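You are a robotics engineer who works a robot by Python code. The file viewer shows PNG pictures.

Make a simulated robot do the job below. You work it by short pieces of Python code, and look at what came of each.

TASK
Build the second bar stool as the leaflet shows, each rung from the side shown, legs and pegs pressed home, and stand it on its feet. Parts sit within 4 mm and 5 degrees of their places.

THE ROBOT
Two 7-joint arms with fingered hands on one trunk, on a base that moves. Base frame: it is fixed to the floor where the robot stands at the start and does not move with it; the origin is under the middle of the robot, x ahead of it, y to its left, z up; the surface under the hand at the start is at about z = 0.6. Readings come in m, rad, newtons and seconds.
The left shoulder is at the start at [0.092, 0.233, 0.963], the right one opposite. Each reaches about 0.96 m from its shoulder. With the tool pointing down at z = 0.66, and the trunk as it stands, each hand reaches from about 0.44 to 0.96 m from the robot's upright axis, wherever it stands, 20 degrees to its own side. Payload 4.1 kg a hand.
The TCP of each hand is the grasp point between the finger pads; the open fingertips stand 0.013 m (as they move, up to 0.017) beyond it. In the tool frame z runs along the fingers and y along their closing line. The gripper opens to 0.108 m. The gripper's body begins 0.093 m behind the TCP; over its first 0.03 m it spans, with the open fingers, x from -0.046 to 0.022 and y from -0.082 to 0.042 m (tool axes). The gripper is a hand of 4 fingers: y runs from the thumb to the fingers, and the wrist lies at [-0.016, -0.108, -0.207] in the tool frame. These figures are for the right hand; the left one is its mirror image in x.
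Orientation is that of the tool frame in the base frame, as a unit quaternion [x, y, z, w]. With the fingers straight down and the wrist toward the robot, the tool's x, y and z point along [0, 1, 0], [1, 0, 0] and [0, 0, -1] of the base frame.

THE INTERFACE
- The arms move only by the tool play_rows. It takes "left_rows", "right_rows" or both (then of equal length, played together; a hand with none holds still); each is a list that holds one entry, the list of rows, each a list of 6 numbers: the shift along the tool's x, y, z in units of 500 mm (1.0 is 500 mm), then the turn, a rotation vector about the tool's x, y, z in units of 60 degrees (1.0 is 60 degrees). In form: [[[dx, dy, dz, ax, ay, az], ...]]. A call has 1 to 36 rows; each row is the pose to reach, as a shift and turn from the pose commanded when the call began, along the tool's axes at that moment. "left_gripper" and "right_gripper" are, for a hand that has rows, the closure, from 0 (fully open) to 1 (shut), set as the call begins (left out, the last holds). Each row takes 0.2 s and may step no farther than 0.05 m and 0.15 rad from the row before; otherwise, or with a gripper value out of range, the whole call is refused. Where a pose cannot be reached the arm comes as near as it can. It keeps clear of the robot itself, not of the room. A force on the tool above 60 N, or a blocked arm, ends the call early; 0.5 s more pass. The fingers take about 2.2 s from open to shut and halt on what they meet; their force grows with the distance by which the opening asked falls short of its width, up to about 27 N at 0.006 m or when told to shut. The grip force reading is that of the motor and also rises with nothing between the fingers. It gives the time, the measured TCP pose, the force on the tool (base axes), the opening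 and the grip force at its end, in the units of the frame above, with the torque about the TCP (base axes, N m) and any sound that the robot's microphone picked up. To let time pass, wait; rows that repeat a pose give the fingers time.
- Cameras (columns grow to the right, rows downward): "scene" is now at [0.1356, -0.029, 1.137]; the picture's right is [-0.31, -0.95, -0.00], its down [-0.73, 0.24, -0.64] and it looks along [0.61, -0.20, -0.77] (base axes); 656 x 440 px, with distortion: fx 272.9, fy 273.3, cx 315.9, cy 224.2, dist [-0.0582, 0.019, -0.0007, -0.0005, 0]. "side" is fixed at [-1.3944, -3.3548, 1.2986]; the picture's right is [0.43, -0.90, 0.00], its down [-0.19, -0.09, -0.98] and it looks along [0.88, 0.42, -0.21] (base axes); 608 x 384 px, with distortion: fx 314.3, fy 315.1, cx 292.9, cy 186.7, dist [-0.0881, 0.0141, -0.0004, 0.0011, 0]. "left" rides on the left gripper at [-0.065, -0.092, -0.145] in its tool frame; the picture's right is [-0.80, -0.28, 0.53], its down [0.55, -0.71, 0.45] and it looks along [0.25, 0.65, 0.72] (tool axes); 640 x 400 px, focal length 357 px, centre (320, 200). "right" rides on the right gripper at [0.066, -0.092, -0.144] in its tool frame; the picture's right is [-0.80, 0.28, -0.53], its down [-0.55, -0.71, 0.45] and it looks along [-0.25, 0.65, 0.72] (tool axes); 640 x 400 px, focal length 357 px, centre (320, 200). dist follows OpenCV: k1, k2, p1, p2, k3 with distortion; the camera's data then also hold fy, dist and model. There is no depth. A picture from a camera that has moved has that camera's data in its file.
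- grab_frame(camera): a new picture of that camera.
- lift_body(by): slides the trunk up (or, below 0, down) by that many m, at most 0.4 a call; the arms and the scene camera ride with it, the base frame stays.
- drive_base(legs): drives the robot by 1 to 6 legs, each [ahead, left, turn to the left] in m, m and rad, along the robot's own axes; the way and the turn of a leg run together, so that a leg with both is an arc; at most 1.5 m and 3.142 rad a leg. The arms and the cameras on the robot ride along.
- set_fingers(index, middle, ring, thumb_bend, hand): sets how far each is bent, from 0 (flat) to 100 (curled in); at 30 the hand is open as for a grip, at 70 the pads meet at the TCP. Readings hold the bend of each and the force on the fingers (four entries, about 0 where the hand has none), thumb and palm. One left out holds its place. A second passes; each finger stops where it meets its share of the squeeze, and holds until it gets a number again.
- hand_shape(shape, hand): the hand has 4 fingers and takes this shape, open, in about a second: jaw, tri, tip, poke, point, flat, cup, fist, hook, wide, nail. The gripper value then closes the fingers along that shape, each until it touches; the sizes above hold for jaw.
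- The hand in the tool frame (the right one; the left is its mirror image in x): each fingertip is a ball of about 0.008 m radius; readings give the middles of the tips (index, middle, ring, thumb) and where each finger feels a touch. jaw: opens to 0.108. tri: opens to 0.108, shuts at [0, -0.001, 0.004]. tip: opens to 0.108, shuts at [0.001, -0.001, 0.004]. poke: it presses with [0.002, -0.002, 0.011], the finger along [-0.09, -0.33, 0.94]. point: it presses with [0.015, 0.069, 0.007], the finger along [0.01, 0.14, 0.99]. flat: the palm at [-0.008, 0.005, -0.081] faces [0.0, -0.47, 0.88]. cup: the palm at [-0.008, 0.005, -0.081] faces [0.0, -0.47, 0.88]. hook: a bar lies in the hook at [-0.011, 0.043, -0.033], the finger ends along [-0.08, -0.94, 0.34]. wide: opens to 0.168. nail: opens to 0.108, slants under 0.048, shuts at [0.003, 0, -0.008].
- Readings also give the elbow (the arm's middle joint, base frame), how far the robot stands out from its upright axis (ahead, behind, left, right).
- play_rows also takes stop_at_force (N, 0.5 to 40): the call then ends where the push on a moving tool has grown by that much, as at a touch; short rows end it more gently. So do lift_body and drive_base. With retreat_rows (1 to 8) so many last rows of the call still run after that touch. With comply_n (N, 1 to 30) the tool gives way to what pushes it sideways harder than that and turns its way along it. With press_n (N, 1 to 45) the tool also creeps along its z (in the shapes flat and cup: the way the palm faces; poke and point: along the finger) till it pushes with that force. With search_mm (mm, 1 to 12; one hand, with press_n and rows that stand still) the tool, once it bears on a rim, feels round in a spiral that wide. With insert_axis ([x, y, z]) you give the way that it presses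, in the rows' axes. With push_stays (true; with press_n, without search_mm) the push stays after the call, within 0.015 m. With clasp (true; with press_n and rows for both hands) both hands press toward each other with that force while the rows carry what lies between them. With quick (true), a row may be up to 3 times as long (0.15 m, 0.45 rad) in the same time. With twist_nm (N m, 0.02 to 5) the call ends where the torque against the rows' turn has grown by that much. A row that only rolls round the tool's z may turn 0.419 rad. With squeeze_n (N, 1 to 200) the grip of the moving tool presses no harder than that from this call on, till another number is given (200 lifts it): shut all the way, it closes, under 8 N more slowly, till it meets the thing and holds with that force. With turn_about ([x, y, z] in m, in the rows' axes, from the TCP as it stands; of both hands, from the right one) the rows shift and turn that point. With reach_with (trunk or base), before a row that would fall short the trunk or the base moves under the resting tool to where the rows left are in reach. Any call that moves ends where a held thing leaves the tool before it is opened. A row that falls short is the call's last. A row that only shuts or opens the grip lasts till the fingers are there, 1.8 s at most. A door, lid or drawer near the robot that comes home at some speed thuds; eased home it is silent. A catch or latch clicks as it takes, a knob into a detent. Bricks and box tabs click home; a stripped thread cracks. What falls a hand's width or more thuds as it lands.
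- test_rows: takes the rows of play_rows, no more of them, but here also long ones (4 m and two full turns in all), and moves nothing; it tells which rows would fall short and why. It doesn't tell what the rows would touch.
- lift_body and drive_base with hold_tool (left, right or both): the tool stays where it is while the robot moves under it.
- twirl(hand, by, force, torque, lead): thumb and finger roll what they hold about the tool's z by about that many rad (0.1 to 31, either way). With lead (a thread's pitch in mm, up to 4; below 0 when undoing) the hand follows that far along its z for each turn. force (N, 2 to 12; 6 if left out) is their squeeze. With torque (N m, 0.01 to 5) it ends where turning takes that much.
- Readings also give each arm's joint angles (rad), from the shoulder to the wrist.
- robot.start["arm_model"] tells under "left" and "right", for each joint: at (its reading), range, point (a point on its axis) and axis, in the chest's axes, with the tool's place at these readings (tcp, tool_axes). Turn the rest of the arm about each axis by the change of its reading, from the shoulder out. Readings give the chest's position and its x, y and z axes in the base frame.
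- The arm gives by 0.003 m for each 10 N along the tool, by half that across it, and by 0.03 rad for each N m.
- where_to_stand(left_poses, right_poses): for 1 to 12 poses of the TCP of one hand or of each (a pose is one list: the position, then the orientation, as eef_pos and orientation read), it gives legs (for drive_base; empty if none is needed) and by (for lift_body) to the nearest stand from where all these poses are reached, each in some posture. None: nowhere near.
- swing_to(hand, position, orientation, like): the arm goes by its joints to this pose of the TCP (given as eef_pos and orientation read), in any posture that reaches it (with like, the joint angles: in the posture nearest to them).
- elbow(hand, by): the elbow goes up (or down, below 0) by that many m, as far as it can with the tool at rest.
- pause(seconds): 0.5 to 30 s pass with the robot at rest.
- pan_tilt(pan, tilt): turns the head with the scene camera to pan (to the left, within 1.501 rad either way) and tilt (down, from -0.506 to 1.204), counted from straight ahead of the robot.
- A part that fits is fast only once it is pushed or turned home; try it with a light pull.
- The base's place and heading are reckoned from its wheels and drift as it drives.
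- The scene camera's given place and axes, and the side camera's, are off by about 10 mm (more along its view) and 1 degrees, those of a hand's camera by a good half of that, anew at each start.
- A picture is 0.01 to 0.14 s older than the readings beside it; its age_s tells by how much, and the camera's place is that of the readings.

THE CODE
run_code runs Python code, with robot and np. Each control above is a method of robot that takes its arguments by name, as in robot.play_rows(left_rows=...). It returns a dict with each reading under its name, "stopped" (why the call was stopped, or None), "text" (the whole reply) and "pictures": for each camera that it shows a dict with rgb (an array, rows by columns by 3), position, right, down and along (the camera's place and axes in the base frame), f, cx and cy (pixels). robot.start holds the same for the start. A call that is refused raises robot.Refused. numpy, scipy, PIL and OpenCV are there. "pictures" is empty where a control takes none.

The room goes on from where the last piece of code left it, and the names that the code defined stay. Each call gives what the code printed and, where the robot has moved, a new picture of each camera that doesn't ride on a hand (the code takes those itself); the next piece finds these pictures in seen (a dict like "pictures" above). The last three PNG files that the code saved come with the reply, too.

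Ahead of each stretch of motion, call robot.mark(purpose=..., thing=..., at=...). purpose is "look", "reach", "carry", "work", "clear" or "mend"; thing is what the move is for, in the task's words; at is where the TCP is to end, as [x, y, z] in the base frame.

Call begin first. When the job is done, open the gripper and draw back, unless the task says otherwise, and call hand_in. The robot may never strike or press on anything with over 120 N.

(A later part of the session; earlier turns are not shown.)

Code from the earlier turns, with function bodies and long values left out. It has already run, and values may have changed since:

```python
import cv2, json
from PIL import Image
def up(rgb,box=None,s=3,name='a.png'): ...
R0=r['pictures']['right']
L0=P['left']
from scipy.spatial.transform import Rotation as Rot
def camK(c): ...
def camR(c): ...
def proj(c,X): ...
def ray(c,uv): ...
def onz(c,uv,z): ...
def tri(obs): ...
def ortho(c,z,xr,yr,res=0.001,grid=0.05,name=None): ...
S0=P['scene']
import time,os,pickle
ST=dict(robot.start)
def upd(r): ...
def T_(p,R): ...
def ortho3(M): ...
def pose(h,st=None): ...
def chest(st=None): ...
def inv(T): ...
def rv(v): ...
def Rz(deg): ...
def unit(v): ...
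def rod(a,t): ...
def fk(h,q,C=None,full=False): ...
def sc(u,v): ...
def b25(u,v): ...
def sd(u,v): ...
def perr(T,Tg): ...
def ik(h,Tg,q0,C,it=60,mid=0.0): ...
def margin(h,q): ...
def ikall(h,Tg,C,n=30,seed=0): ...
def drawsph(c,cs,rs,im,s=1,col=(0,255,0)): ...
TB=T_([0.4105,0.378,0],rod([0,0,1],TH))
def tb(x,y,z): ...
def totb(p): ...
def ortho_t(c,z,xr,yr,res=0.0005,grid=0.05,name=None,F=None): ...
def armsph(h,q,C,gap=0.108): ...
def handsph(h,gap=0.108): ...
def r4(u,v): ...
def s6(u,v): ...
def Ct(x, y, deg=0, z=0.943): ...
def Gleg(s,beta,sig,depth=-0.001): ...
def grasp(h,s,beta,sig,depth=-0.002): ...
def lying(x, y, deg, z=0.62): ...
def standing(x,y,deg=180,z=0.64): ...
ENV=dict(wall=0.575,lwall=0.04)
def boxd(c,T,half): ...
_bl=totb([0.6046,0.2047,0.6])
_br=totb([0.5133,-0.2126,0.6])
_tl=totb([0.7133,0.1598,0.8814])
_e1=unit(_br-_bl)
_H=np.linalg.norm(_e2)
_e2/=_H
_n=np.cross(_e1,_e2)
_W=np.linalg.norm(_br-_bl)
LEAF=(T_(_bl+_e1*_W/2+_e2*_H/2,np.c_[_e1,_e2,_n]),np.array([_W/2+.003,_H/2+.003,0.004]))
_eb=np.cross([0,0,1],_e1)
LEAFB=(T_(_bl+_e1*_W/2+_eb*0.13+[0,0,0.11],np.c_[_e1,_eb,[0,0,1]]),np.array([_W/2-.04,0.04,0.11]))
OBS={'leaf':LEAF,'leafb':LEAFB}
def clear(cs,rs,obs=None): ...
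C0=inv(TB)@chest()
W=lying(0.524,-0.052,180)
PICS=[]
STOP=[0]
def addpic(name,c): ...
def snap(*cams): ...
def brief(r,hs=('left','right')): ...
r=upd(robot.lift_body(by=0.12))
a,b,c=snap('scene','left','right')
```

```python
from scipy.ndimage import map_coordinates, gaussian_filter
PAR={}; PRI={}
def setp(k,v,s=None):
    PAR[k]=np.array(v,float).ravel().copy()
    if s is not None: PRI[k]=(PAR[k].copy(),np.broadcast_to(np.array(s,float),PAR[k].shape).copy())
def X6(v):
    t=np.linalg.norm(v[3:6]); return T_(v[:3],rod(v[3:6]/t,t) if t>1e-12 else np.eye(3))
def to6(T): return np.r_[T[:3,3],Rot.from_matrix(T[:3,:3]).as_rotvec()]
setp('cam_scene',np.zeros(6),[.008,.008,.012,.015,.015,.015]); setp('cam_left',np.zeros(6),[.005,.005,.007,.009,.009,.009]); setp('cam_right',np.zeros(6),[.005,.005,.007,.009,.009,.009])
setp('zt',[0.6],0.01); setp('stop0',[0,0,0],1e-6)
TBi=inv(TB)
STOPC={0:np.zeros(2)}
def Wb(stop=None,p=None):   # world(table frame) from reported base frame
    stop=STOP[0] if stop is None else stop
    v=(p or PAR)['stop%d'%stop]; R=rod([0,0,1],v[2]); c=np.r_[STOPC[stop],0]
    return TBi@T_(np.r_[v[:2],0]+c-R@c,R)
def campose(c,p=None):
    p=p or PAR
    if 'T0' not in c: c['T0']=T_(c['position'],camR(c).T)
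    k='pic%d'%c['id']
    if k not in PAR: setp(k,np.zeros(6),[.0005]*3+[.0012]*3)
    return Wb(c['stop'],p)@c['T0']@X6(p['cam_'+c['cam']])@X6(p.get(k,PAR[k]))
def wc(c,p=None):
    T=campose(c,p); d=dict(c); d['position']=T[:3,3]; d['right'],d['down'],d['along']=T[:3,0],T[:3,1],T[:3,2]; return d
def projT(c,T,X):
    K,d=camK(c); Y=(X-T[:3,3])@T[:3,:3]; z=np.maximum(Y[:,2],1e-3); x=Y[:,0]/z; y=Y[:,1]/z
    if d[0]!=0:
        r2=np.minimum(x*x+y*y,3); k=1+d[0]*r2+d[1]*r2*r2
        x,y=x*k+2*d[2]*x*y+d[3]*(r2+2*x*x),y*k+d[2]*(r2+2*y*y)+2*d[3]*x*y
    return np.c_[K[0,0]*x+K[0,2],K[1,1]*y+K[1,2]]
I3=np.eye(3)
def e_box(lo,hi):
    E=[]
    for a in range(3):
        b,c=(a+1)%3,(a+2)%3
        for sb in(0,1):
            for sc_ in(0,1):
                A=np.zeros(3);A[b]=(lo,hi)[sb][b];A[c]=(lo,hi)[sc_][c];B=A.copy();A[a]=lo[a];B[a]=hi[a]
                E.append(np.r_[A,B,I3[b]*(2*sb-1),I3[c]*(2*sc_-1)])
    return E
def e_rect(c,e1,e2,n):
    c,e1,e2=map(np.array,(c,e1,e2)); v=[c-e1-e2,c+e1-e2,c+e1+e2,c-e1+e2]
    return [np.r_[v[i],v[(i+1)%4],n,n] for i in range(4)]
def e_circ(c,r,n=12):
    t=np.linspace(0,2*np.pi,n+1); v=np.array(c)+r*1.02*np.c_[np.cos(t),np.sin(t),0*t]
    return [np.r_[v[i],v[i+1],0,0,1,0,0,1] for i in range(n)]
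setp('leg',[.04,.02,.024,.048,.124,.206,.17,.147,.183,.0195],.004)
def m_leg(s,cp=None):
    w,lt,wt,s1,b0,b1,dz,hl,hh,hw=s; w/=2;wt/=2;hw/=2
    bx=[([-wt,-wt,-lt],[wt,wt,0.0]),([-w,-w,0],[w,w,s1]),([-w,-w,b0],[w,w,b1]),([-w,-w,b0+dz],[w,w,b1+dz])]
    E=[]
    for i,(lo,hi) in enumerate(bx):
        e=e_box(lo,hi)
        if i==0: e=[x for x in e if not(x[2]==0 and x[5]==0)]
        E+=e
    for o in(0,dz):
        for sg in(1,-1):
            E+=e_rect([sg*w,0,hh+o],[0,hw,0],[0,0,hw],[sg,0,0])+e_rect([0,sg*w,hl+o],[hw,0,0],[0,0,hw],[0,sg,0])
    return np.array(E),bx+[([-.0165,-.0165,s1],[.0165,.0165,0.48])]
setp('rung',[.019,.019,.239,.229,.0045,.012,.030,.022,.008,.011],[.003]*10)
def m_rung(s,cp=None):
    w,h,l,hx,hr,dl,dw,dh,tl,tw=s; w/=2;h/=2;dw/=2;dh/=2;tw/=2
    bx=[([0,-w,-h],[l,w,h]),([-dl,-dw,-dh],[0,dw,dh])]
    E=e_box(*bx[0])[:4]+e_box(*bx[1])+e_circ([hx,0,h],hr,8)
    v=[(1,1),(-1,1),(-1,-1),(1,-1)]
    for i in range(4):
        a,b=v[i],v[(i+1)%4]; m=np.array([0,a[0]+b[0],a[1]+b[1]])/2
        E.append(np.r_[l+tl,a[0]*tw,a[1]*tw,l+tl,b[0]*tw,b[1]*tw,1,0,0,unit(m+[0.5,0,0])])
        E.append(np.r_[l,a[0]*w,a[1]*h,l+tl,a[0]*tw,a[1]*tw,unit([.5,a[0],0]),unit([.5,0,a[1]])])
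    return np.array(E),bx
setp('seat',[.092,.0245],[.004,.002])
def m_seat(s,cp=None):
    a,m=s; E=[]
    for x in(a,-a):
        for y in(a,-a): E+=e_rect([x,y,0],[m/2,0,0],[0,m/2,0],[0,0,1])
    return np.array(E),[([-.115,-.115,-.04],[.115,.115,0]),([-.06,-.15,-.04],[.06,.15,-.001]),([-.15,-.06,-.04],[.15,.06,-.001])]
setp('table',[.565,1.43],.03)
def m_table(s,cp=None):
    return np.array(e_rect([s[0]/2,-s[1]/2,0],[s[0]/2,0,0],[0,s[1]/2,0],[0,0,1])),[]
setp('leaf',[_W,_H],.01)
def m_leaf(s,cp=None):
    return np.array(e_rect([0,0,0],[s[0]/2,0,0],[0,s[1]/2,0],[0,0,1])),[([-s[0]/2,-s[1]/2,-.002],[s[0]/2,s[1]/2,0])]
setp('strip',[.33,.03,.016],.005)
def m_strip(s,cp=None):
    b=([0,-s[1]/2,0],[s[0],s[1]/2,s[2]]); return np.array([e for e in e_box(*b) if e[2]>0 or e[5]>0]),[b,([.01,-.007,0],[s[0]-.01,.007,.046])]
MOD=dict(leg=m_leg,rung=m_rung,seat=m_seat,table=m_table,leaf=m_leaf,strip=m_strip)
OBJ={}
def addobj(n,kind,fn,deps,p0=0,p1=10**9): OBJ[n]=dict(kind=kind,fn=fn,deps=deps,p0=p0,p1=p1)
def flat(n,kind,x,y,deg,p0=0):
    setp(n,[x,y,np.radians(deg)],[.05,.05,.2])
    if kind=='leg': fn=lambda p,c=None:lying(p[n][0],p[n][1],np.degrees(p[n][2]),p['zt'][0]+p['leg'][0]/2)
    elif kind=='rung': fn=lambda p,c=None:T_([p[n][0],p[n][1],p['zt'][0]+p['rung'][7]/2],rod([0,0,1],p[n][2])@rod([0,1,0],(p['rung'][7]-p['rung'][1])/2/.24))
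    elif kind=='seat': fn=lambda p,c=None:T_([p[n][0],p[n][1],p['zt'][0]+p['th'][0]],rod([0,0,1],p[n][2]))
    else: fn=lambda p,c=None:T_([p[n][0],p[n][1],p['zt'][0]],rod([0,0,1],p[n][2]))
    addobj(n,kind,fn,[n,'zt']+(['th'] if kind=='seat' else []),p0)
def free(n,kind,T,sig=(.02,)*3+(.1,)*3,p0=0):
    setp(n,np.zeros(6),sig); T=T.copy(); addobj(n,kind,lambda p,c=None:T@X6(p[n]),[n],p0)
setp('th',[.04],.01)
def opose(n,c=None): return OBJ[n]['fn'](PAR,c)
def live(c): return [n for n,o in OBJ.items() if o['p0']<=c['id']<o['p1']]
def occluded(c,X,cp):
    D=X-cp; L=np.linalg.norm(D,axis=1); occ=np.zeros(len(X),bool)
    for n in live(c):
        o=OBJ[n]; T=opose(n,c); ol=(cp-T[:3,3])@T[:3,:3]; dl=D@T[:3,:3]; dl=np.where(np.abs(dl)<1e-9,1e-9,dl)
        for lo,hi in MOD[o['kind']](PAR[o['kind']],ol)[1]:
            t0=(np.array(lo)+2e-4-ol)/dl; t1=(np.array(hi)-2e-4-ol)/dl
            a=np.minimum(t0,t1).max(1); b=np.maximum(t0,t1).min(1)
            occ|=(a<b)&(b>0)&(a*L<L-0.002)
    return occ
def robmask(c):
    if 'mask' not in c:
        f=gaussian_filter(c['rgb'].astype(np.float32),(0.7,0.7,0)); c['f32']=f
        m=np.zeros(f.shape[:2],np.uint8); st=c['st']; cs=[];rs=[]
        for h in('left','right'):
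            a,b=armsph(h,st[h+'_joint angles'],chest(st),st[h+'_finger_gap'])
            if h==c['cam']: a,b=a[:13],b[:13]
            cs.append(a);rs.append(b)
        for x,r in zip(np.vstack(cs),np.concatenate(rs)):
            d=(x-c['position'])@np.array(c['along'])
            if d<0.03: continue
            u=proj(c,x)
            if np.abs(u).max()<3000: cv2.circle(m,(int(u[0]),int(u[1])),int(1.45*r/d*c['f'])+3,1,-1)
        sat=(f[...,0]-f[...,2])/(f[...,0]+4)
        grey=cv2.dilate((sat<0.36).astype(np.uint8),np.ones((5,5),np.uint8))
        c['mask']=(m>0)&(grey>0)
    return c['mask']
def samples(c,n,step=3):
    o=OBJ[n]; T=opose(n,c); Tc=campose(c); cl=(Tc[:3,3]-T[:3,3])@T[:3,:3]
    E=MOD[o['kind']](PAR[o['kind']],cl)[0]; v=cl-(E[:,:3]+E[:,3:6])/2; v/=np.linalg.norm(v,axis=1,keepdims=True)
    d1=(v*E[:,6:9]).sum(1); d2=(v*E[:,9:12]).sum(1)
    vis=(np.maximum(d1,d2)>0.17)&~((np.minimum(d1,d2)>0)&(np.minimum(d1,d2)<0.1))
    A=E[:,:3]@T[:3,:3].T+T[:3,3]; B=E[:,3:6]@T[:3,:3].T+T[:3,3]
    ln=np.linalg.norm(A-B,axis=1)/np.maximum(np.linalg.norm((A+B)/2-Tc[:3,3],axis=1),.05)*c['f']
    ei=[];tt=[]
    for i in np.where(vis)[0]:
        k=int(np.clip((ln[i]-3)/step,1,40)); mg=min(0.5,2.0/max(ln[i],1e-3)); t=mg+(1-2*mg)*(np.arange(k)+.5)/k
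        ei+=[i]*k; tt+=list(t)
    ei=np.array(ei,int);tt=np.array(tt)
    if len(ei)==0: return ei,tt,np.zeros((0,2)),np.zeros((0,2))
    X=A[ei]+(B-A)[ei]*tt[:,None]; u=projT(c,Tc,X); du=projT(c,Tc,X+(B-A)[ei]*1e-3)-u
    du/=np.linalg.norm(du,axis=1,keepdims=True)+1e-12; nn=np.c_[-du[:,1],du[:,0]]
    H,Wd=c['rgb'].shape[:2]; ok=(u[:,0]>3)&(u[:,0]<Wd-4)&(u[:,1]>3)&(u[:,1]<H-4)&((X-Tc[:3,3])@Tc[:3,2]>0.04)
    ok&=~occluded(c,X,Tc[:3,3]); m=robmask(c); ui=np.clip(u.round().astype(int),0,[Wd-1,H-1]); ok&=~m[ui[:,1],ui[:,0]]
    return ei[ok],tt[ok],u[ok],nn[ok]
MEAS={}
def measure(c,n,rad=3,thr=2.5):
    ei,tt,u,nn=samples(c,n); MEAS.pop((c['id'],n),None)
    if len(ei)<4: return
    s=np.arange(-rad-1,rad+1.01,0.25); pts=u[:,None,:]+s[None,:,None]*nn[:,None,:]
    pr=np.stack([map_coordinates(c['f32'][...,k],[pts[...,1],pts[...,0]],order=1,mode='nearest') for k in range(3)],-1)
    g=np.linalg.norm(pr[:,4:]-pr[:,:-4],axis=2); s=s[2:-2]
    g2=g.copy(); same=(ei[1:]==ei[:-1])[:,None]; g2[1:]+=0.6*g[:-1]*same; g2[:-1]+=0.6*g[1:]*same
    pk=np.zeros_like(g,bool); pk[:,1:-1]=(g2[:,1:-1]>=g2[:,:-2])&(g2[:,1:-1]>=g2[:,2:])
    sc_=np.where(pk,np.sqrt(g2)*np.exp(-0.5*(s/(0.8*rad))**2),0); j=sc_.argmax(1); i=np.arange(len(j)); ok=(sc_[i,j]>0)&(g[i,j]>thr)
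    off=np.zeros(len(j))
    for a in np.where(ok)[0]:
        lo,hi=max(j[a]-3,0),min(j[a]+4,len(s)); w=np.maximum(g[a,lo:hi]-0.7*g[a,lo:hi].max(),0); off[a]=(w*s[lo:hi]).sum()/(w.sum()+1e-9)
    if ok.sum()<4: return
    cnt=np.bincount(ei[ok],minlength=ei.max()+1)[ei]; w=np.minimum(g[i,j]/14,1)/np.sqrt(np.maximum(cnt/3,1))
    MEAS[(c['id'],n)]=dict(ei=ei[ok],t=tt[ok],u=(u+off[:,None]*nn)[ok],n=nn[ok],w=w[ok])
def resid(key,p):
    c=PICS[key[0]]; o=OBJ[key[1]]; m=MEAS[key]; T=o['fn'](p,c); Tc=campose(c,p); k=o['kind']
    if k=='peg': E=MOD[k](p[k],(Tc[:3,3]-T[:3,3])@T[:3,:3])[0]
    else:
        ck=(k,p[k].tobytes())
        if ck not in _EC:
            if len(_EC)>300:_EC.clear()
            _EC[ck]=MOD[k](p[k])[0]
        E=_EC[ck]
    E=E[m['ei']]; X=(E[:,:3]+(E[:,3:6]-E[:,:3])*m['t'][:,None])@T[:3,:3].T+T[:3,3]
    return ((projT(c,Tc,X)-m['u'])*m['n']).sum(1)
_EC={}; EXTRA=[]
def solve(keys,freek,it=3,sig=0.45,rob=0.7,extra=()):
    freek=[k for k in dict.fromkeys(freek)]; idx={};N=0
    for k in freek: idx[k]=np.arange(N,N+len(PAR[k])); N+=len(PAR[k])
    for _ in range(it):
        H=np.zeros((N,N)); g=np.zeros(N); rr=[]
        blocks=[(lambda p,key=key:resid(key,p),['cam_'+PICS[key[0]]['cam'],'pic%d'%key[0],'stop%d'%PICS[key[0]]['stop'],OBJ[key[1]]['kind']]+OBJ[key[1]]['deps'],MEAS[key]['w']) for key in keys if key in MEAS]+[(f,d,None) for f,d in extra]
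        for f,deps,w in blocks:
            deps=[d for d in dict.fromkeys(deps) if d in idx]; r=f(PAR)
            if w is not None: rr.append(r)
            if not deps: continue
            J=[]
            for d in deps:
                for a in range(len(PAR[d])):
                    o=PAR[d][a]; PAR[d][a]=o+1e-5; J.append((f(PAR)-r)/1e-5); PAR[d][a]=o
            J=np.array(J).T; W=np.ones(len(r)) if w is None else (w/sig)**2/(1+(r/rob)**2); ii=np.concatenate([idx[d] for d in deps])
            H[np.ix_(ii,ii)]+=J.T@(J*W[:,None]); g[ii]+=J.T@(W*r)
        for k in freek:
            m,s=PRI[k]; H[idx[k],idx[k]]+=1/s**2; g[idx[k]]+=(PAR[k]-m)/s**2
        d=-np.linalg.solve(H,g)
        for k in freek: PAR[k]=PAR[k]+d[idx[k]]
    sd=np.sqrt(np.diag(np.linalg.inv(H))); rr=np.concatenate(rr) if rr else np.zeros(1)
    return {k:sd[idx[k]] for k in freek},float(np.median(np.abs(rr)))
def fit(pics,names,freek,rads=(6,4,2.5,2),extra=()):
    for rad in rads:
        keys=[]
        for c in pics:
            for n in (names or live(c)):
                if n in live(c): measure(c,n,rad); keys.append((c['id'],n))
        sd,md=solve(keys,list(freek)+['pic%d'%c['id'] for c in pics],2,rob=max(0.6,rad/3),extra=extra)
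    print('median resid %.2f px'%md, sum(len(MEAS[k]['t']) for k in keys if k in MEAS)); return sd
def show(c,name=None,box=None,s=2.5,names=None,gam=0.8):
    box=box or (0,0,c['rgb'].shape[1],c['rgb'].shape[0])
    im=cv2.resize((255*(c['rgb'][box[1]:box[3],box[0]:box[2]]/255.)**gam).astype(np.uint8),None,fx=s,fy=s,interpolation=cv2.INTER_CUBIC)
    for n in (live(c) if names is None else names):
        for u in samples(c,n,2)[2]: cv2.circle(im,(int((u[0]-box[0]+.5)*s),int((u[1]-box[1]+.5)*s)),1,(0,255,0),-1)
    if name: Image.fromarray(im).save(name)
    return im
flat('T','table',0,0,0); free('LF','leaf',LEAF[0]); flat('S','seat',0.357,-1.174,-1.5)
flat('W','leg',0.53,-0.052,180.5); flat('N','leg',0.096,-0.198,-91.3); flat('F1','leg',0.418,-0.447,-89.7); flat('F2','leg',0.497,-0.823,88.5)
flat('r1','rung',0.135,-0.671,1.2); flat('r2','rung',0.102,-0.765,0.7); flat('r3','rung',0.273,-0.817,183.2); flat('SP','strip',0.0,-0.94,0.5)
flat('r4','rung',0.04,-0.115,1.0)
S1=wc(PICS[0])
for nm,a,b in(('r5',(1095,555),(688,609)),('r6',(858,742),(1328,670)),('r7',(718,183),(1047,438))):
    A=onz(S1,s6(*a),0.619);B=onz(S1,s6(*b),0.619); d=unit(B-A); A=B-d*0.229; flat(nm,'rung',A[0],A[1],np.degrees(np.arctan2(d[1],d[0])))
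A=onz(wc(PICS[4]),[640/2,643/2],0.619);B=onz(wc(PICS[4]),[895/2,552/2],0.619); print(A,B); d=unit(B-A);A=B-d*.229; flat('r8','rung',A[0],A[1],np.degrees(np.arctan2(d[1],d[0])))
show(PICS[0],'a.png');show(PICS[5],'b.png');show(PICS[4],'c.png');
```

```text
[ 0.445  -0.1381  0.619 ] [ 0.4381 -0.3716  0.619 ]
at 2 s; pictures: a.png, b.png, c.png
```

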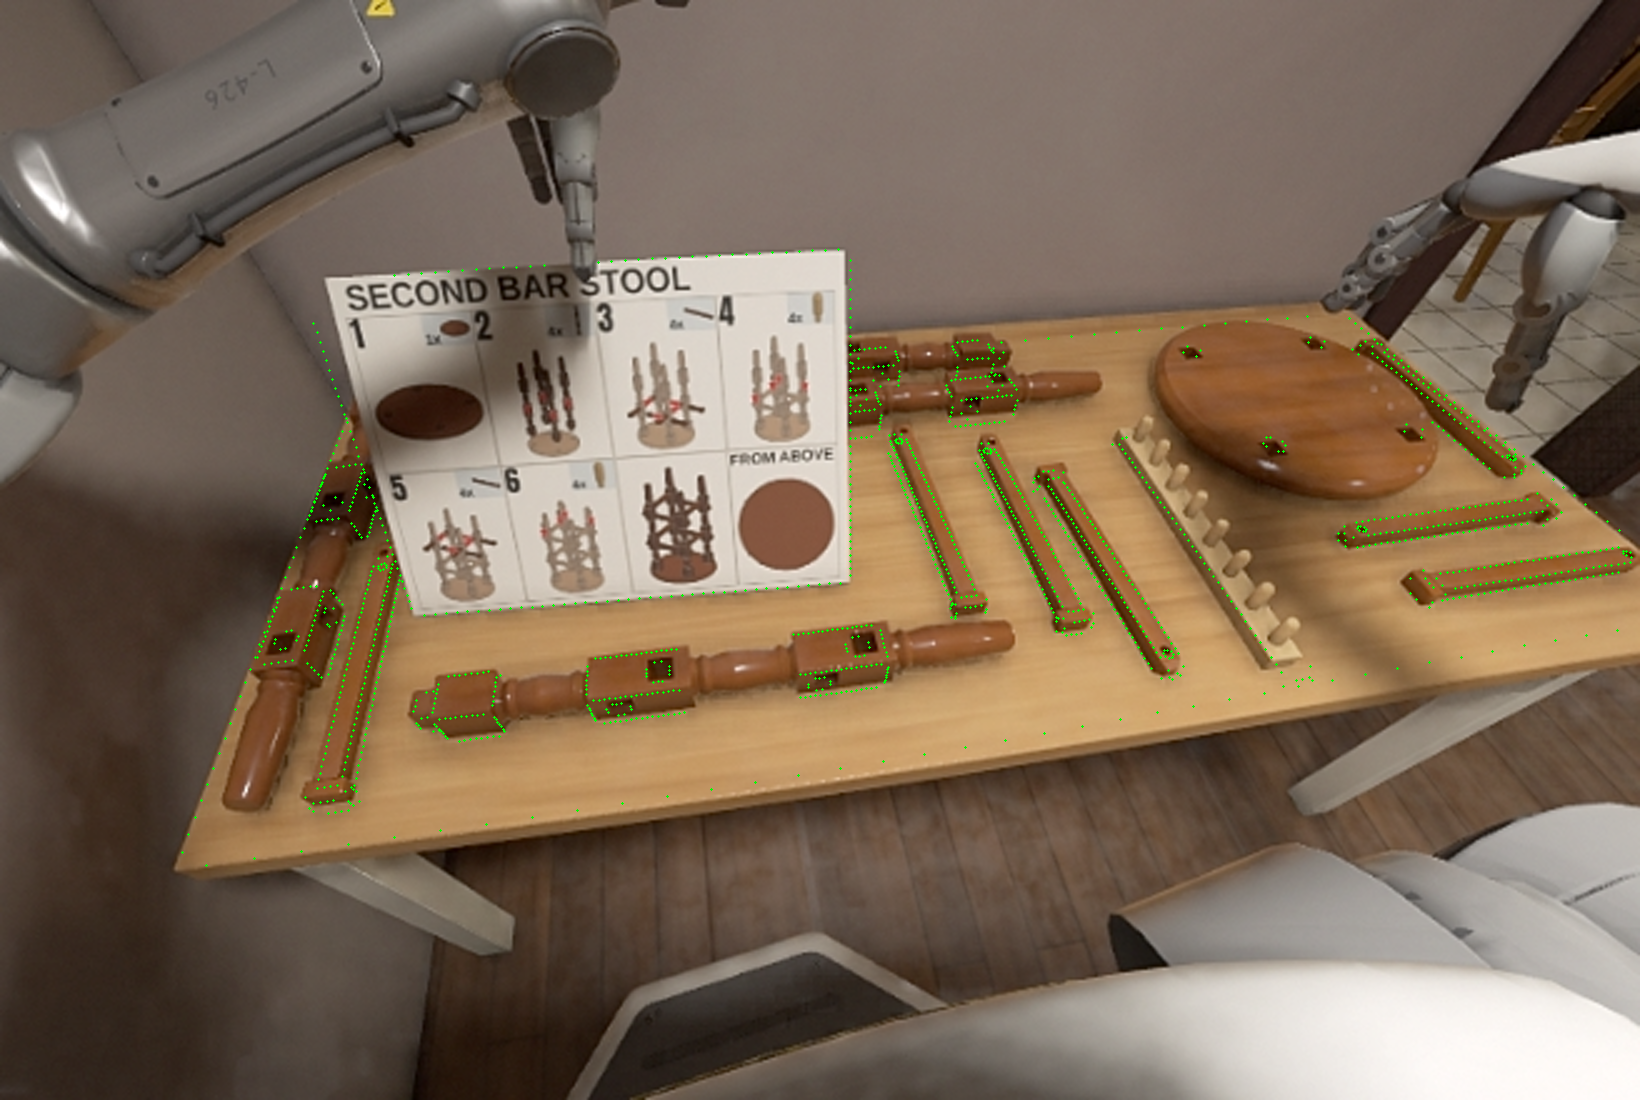

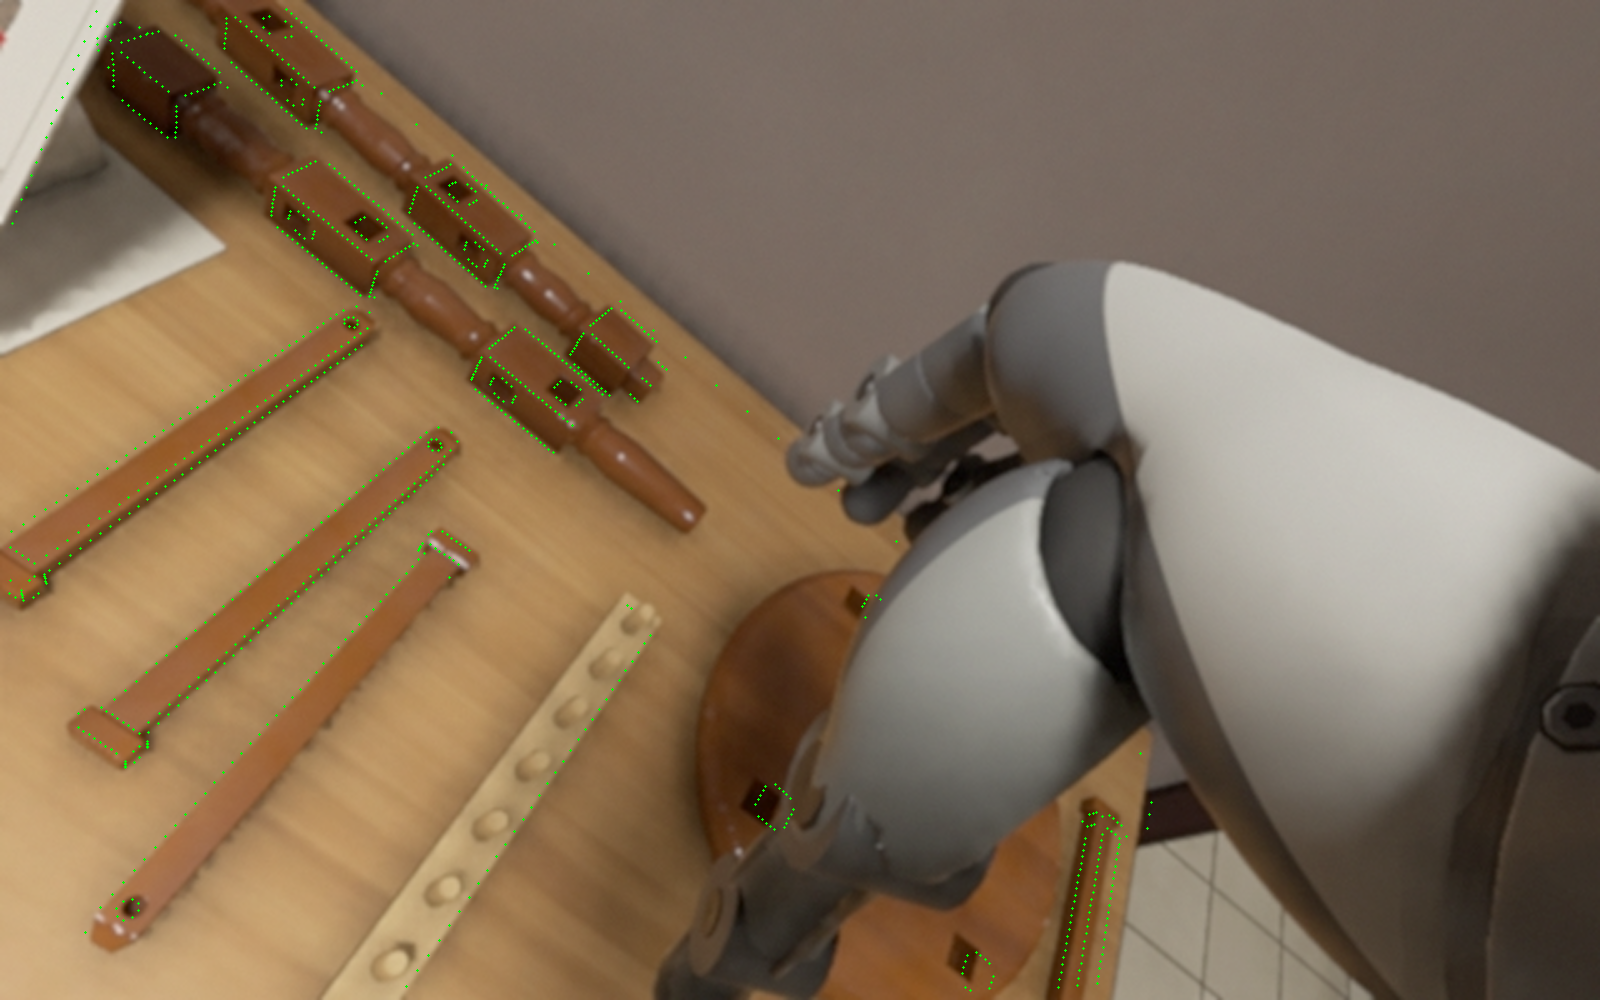

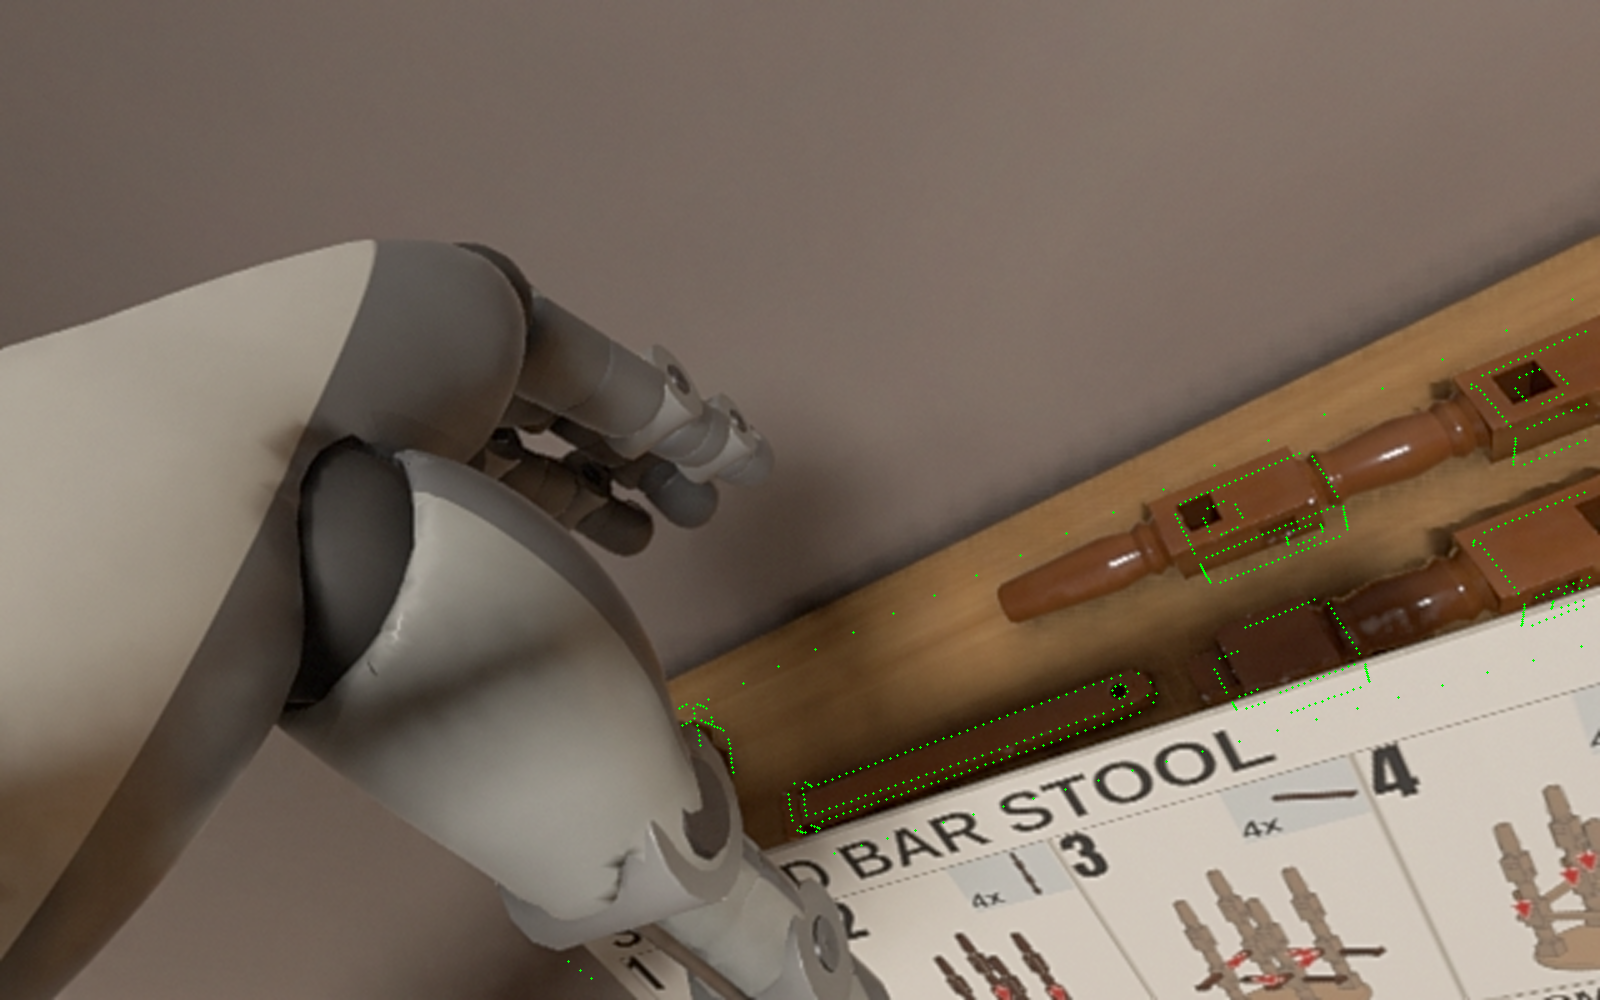

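```python
def pt(ci,n,loc,uv,s=2.5,sig=1.0,box=(0,0)):
    c=PICS[ci]; uv=np.array([box[0]+(uv[0]+.5)/s-.5,box[1]+(uv[1]+.5)/s-.5])
    def f(p):
        T=OBJ[n]['fn'](p,c); l=np.array(loc(p) if callable(loc) else loc,float)
        return (projT(c,campose(c,p),(T[:3,:3]@l+T[:3,3])[None])[0]-uv)/sig
    campose(c)
    return (f,['cam_'+c['cam'],'pic%d'%ci,'stop%d'%c['stop'],OBJ[n]['kind']]+OBJ[n]['deps'])
hole=lambda k:(lambda p:[p['leg'][0]/2,0,p['leg'][8]+k*p['leg'][6]])
rh=lambda p:[p['rung'][3],0,p['rung'][1]/2]
rhd=lambda p:[-p['rung'][5]/2,0,p['rung'][7]/2]
mo=lambda a,b:(lambda p:[a*p['seat'][0],b*p['seat'][0],0])
lf=lambda a,b:(lambda p:[a*p['leaf'][0]/2,b*p['leaf'][1]/2,0])
tc=lambda a,b:(lambda p:[a*p['table'][0],-b*p['table'][1],0])
X=[pt(0,'N',hole(0),(660,668)),pt(0,'N',hole(1),(865,642)),pt(0,'W',hole(1),(281,643)),pt(0,'W',hole(0),(333,500)),pt(0,'F1',hole(1),(998,378)),
pt(0,'r1',rh,(903,430)),pt(0,'r2',rh,(990,440)),pt(0,'r3',rh,(1165,650)),pt(0,'r4',rh,(384,552)),pt(0,'r1',rhd,(968,598)),pt(0,'r2',rhd,(1071,615)),pt(0,'r3',rhd,(1051,468)),pt(0,'r4',rhd,(328,787)),
pt(0,'S',mo(1,1),(1190,353)),pt(0,'S',mo(1,-1),(1313,343)),pt(0,'S',mo(-1,1),(1273,448)),pt(0,'S',mo(-1,-1),(1411,434)),
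pt(0,'LF',lf(-1,-1),(414,615)),pt(0,'LF',lf(1,-1),(850,582)),pt(0,'LF',lf(-1,1),(325,278)),pt(0,'LF',lf(1,1),(845,250)),pt(0,'T',tc(0,0),(175,870)),pt(0,'T',tc(1,1),(1335,303),sig=3),
pt(5,'r1',rh,(351,323)),pt(5,'r2',rh,(436,444)),pt(5,'r3',rh,(134,907)),pt(5,'r2',rhd,(105,732)),pt(5,'r3',rhd,(452,546)),pt(5,'F1',hole(0),(364,226)),pt(5,'F1',hole(1),(565,392)),pt(5,'F2',hole(0),(453,188)),pt(5,'F2',hole(1),(267,20)),
pt(5,'S',mo(-1,1),(759,800)),pt(5,'S',mo(-1,-1),(963,957)),pt(5,'T',tc(1,1),(1152,730),sig=5),
pt(2,'F1',hole(0),(643,150),4),pt(2,'F1',hole(1),(1007,466),4),pt(2,'F2',hole(0),(801,101),4),pt(2,'r3',rh,(209,1391),4),pt(2,'r1',rh,(616,328),4),pt(2,'r2',rh,(775,549),4),
pt(4,'F2',hole(1),(1198,512)),pt(4,'F2',hole(0),(1525,383)),pt(4,'r8',rh,(1119,690)),pt(1,'F2',hole(1),(917,330),2),pt(1,'F2',hole(0),(1228,192),2),pt(1,'LF',lf(-1,1),(241,701),2),
pt(0,'SP',lambda p:[0,p['strip'][1]/2,p['strip'][2]],(1270,657)),pt(0,'SP',lambda p:[p['strip'][0],p['strip'][1]/2,p['strip'][2]],(1119,430)),pt(5,'SP',lambda p:[p['strip'][0],p['strip'][1]/2,p['strip'][2]],(627,594)),pt(5,'SP',lambda p:[p['strip'][0],-p['strip'][1]/2,p['strip'][2]],(662,620)),
pt(3,'T',tc(0,0),(107,361),1),pt(3,'T',tc(0,1),(649,277),1),pt(3,'LF',lf(-1,1),(156,158),1),pt(3,'LF',lf(1,1),(333,148),1),pt(3,'LF',lf(1,-1),(336,259),1),pt(3,'LF',lf(-1,-1),(184,271),1)]
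ALL=lambda:[k for k in PAR if k in PRI and k!='stop0' and not k.startswith('pic')]
sd,_=solve([],ALL(),6,extra=X)
print(np.round([np.linalg.norm(f(PAR)) for f,d in X],1))
t0=time.time(); sd=fit(PICS,None,ALL(),(3,2.5,2,2),extra=X); print(time.time()-t0)
for k in ALL(): print(k,PAR[k],sd[k])
show(PICS[0],'a.png');show(PICS[5],'b.png');show(PICS[4],'c.png');
```

```text
[0.1 0.1 0.1 0.1 0.4 0.3 0.6 0.6 0.5 0.2 0.9 0.2 0.3 0.2 0.2 0.3 0.3 0.2 0.5 0.4 0.5 0.6 0.4 0.3 0.2 0.1 0.3 0.1 0.5 0.4 0.4 0.6 0.3 0.1 0.4 0.5 0.3 1.  0.1
 0.2 0.2 0.6 0.3 0.  0.4 0.5 0.1 1.2 0.6 0.7 0.1 0.7 0.2 0.9 1.  0.3 0.3]
median resid 0.16 px 4846
25.536492109298706
cam_scene [ 0.0027  0.0016 -0.0017 -0.018  -0.004  -0.0213] [0.0037 0.0033 0.0042 0.0012 0.0034 0.0041]
cam_left [ 0.0035  0.0017  0.0069 -0.0037  0.0086  0.0026] [0.0034 0.0034 0.004  0.0034 0.0035 0.0039]
cam_right [ 0.0025 -0.0046 -0.0067 -0.012  -0.0015  0.003 ] [0.0034 0.0033 0.0042 0.0031 0.0028 0.0039]
zt [0.6003] [0.0039]
leg [0.039  0.0198 0.0233 0.0493 0.1258 0.2103 0.1729 0.1502 0.1858 0.0203] [0.0002 0.0005 0.0004 0.0004 0.0005 0.0007 0.0006 0.0006 0.0007 0.0001]
rung [0.0197 0.0189 0.2423 0.2311 0.0046 0.0142 0.0304 0.0184 0.0078 0.0084] [0.0002 0.0002 0.0011 0.0008 0.0001 0.0002 0.0002 0.0003 0.0008 0.0008]
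seat [0.0921 0.0234] [0.0004 0.0003]
table [0.6109 1.4214] [0.0021 0.0048]
leaf [0.4188 0.2979] [0.0016 0.0013]
strip [0.3185 0.0319 0.0167] [0.0012 0.0004 0.0008]
th [0.0308] [0.0008]
T [-0.0241 -0.0066  0.0019] [0.0048 0.004  0.0053]
LF [-0.0008 -0.0103  0.0014 -0.1466  0.012   0.0152] [0.0035 0.0035 0.0042 0.0055 0.0056 0.0031]
S [ 0.3577 -1.1678  0.0055] [0.0048 0.0039 0.0055]
W [ 0.5059 -0.0577  3.1415] [0.0048 0.0044 0.0055]
N [ 0.0775 -0.1982 -1.5694] [0.0042 0.0035 0.0053]
F1 [ 0.4173 -0.439  -1.5666] [0.0039 0.0037 0.0053]
F2 [ 0.4925 -0.8209  1.5275] [0.004  0.0039 0.0053]
r1 [ 0.1306 -0.6705  0.0125] [0.0036 0.0032 0.0053]
r2 [ 0.0991 -0.7621 -0.0043] [0.0037 0.0032 0.0053]
r3 [ 0.273  -0.8181  3.1891] [0.0038 0.0034 0.0053]
SP [ 0.0168 -0.9395  0.003 ] [0.0041 0.0034 0.0056]
r4 [ 0.0274 -0.1154  0.0118] [0.0044 0.0037 0.0057]
r5 [ 0.154  -1.345   1.5956] [0.0053 0.004  0.0057]
r6 [ 0.075  -1.1444 -1.6044] [0.0046 0.0037 0.0062]
r7 [ 0.4537 -1.3717 -3.1357] [0.0056 0.0045 0.0062]
r8 [ 0.4347 -0.1436 -1.5812] [0.0046 0.004  0.0065]
at 2 s; pictures: a.png, b.png, c.png
```

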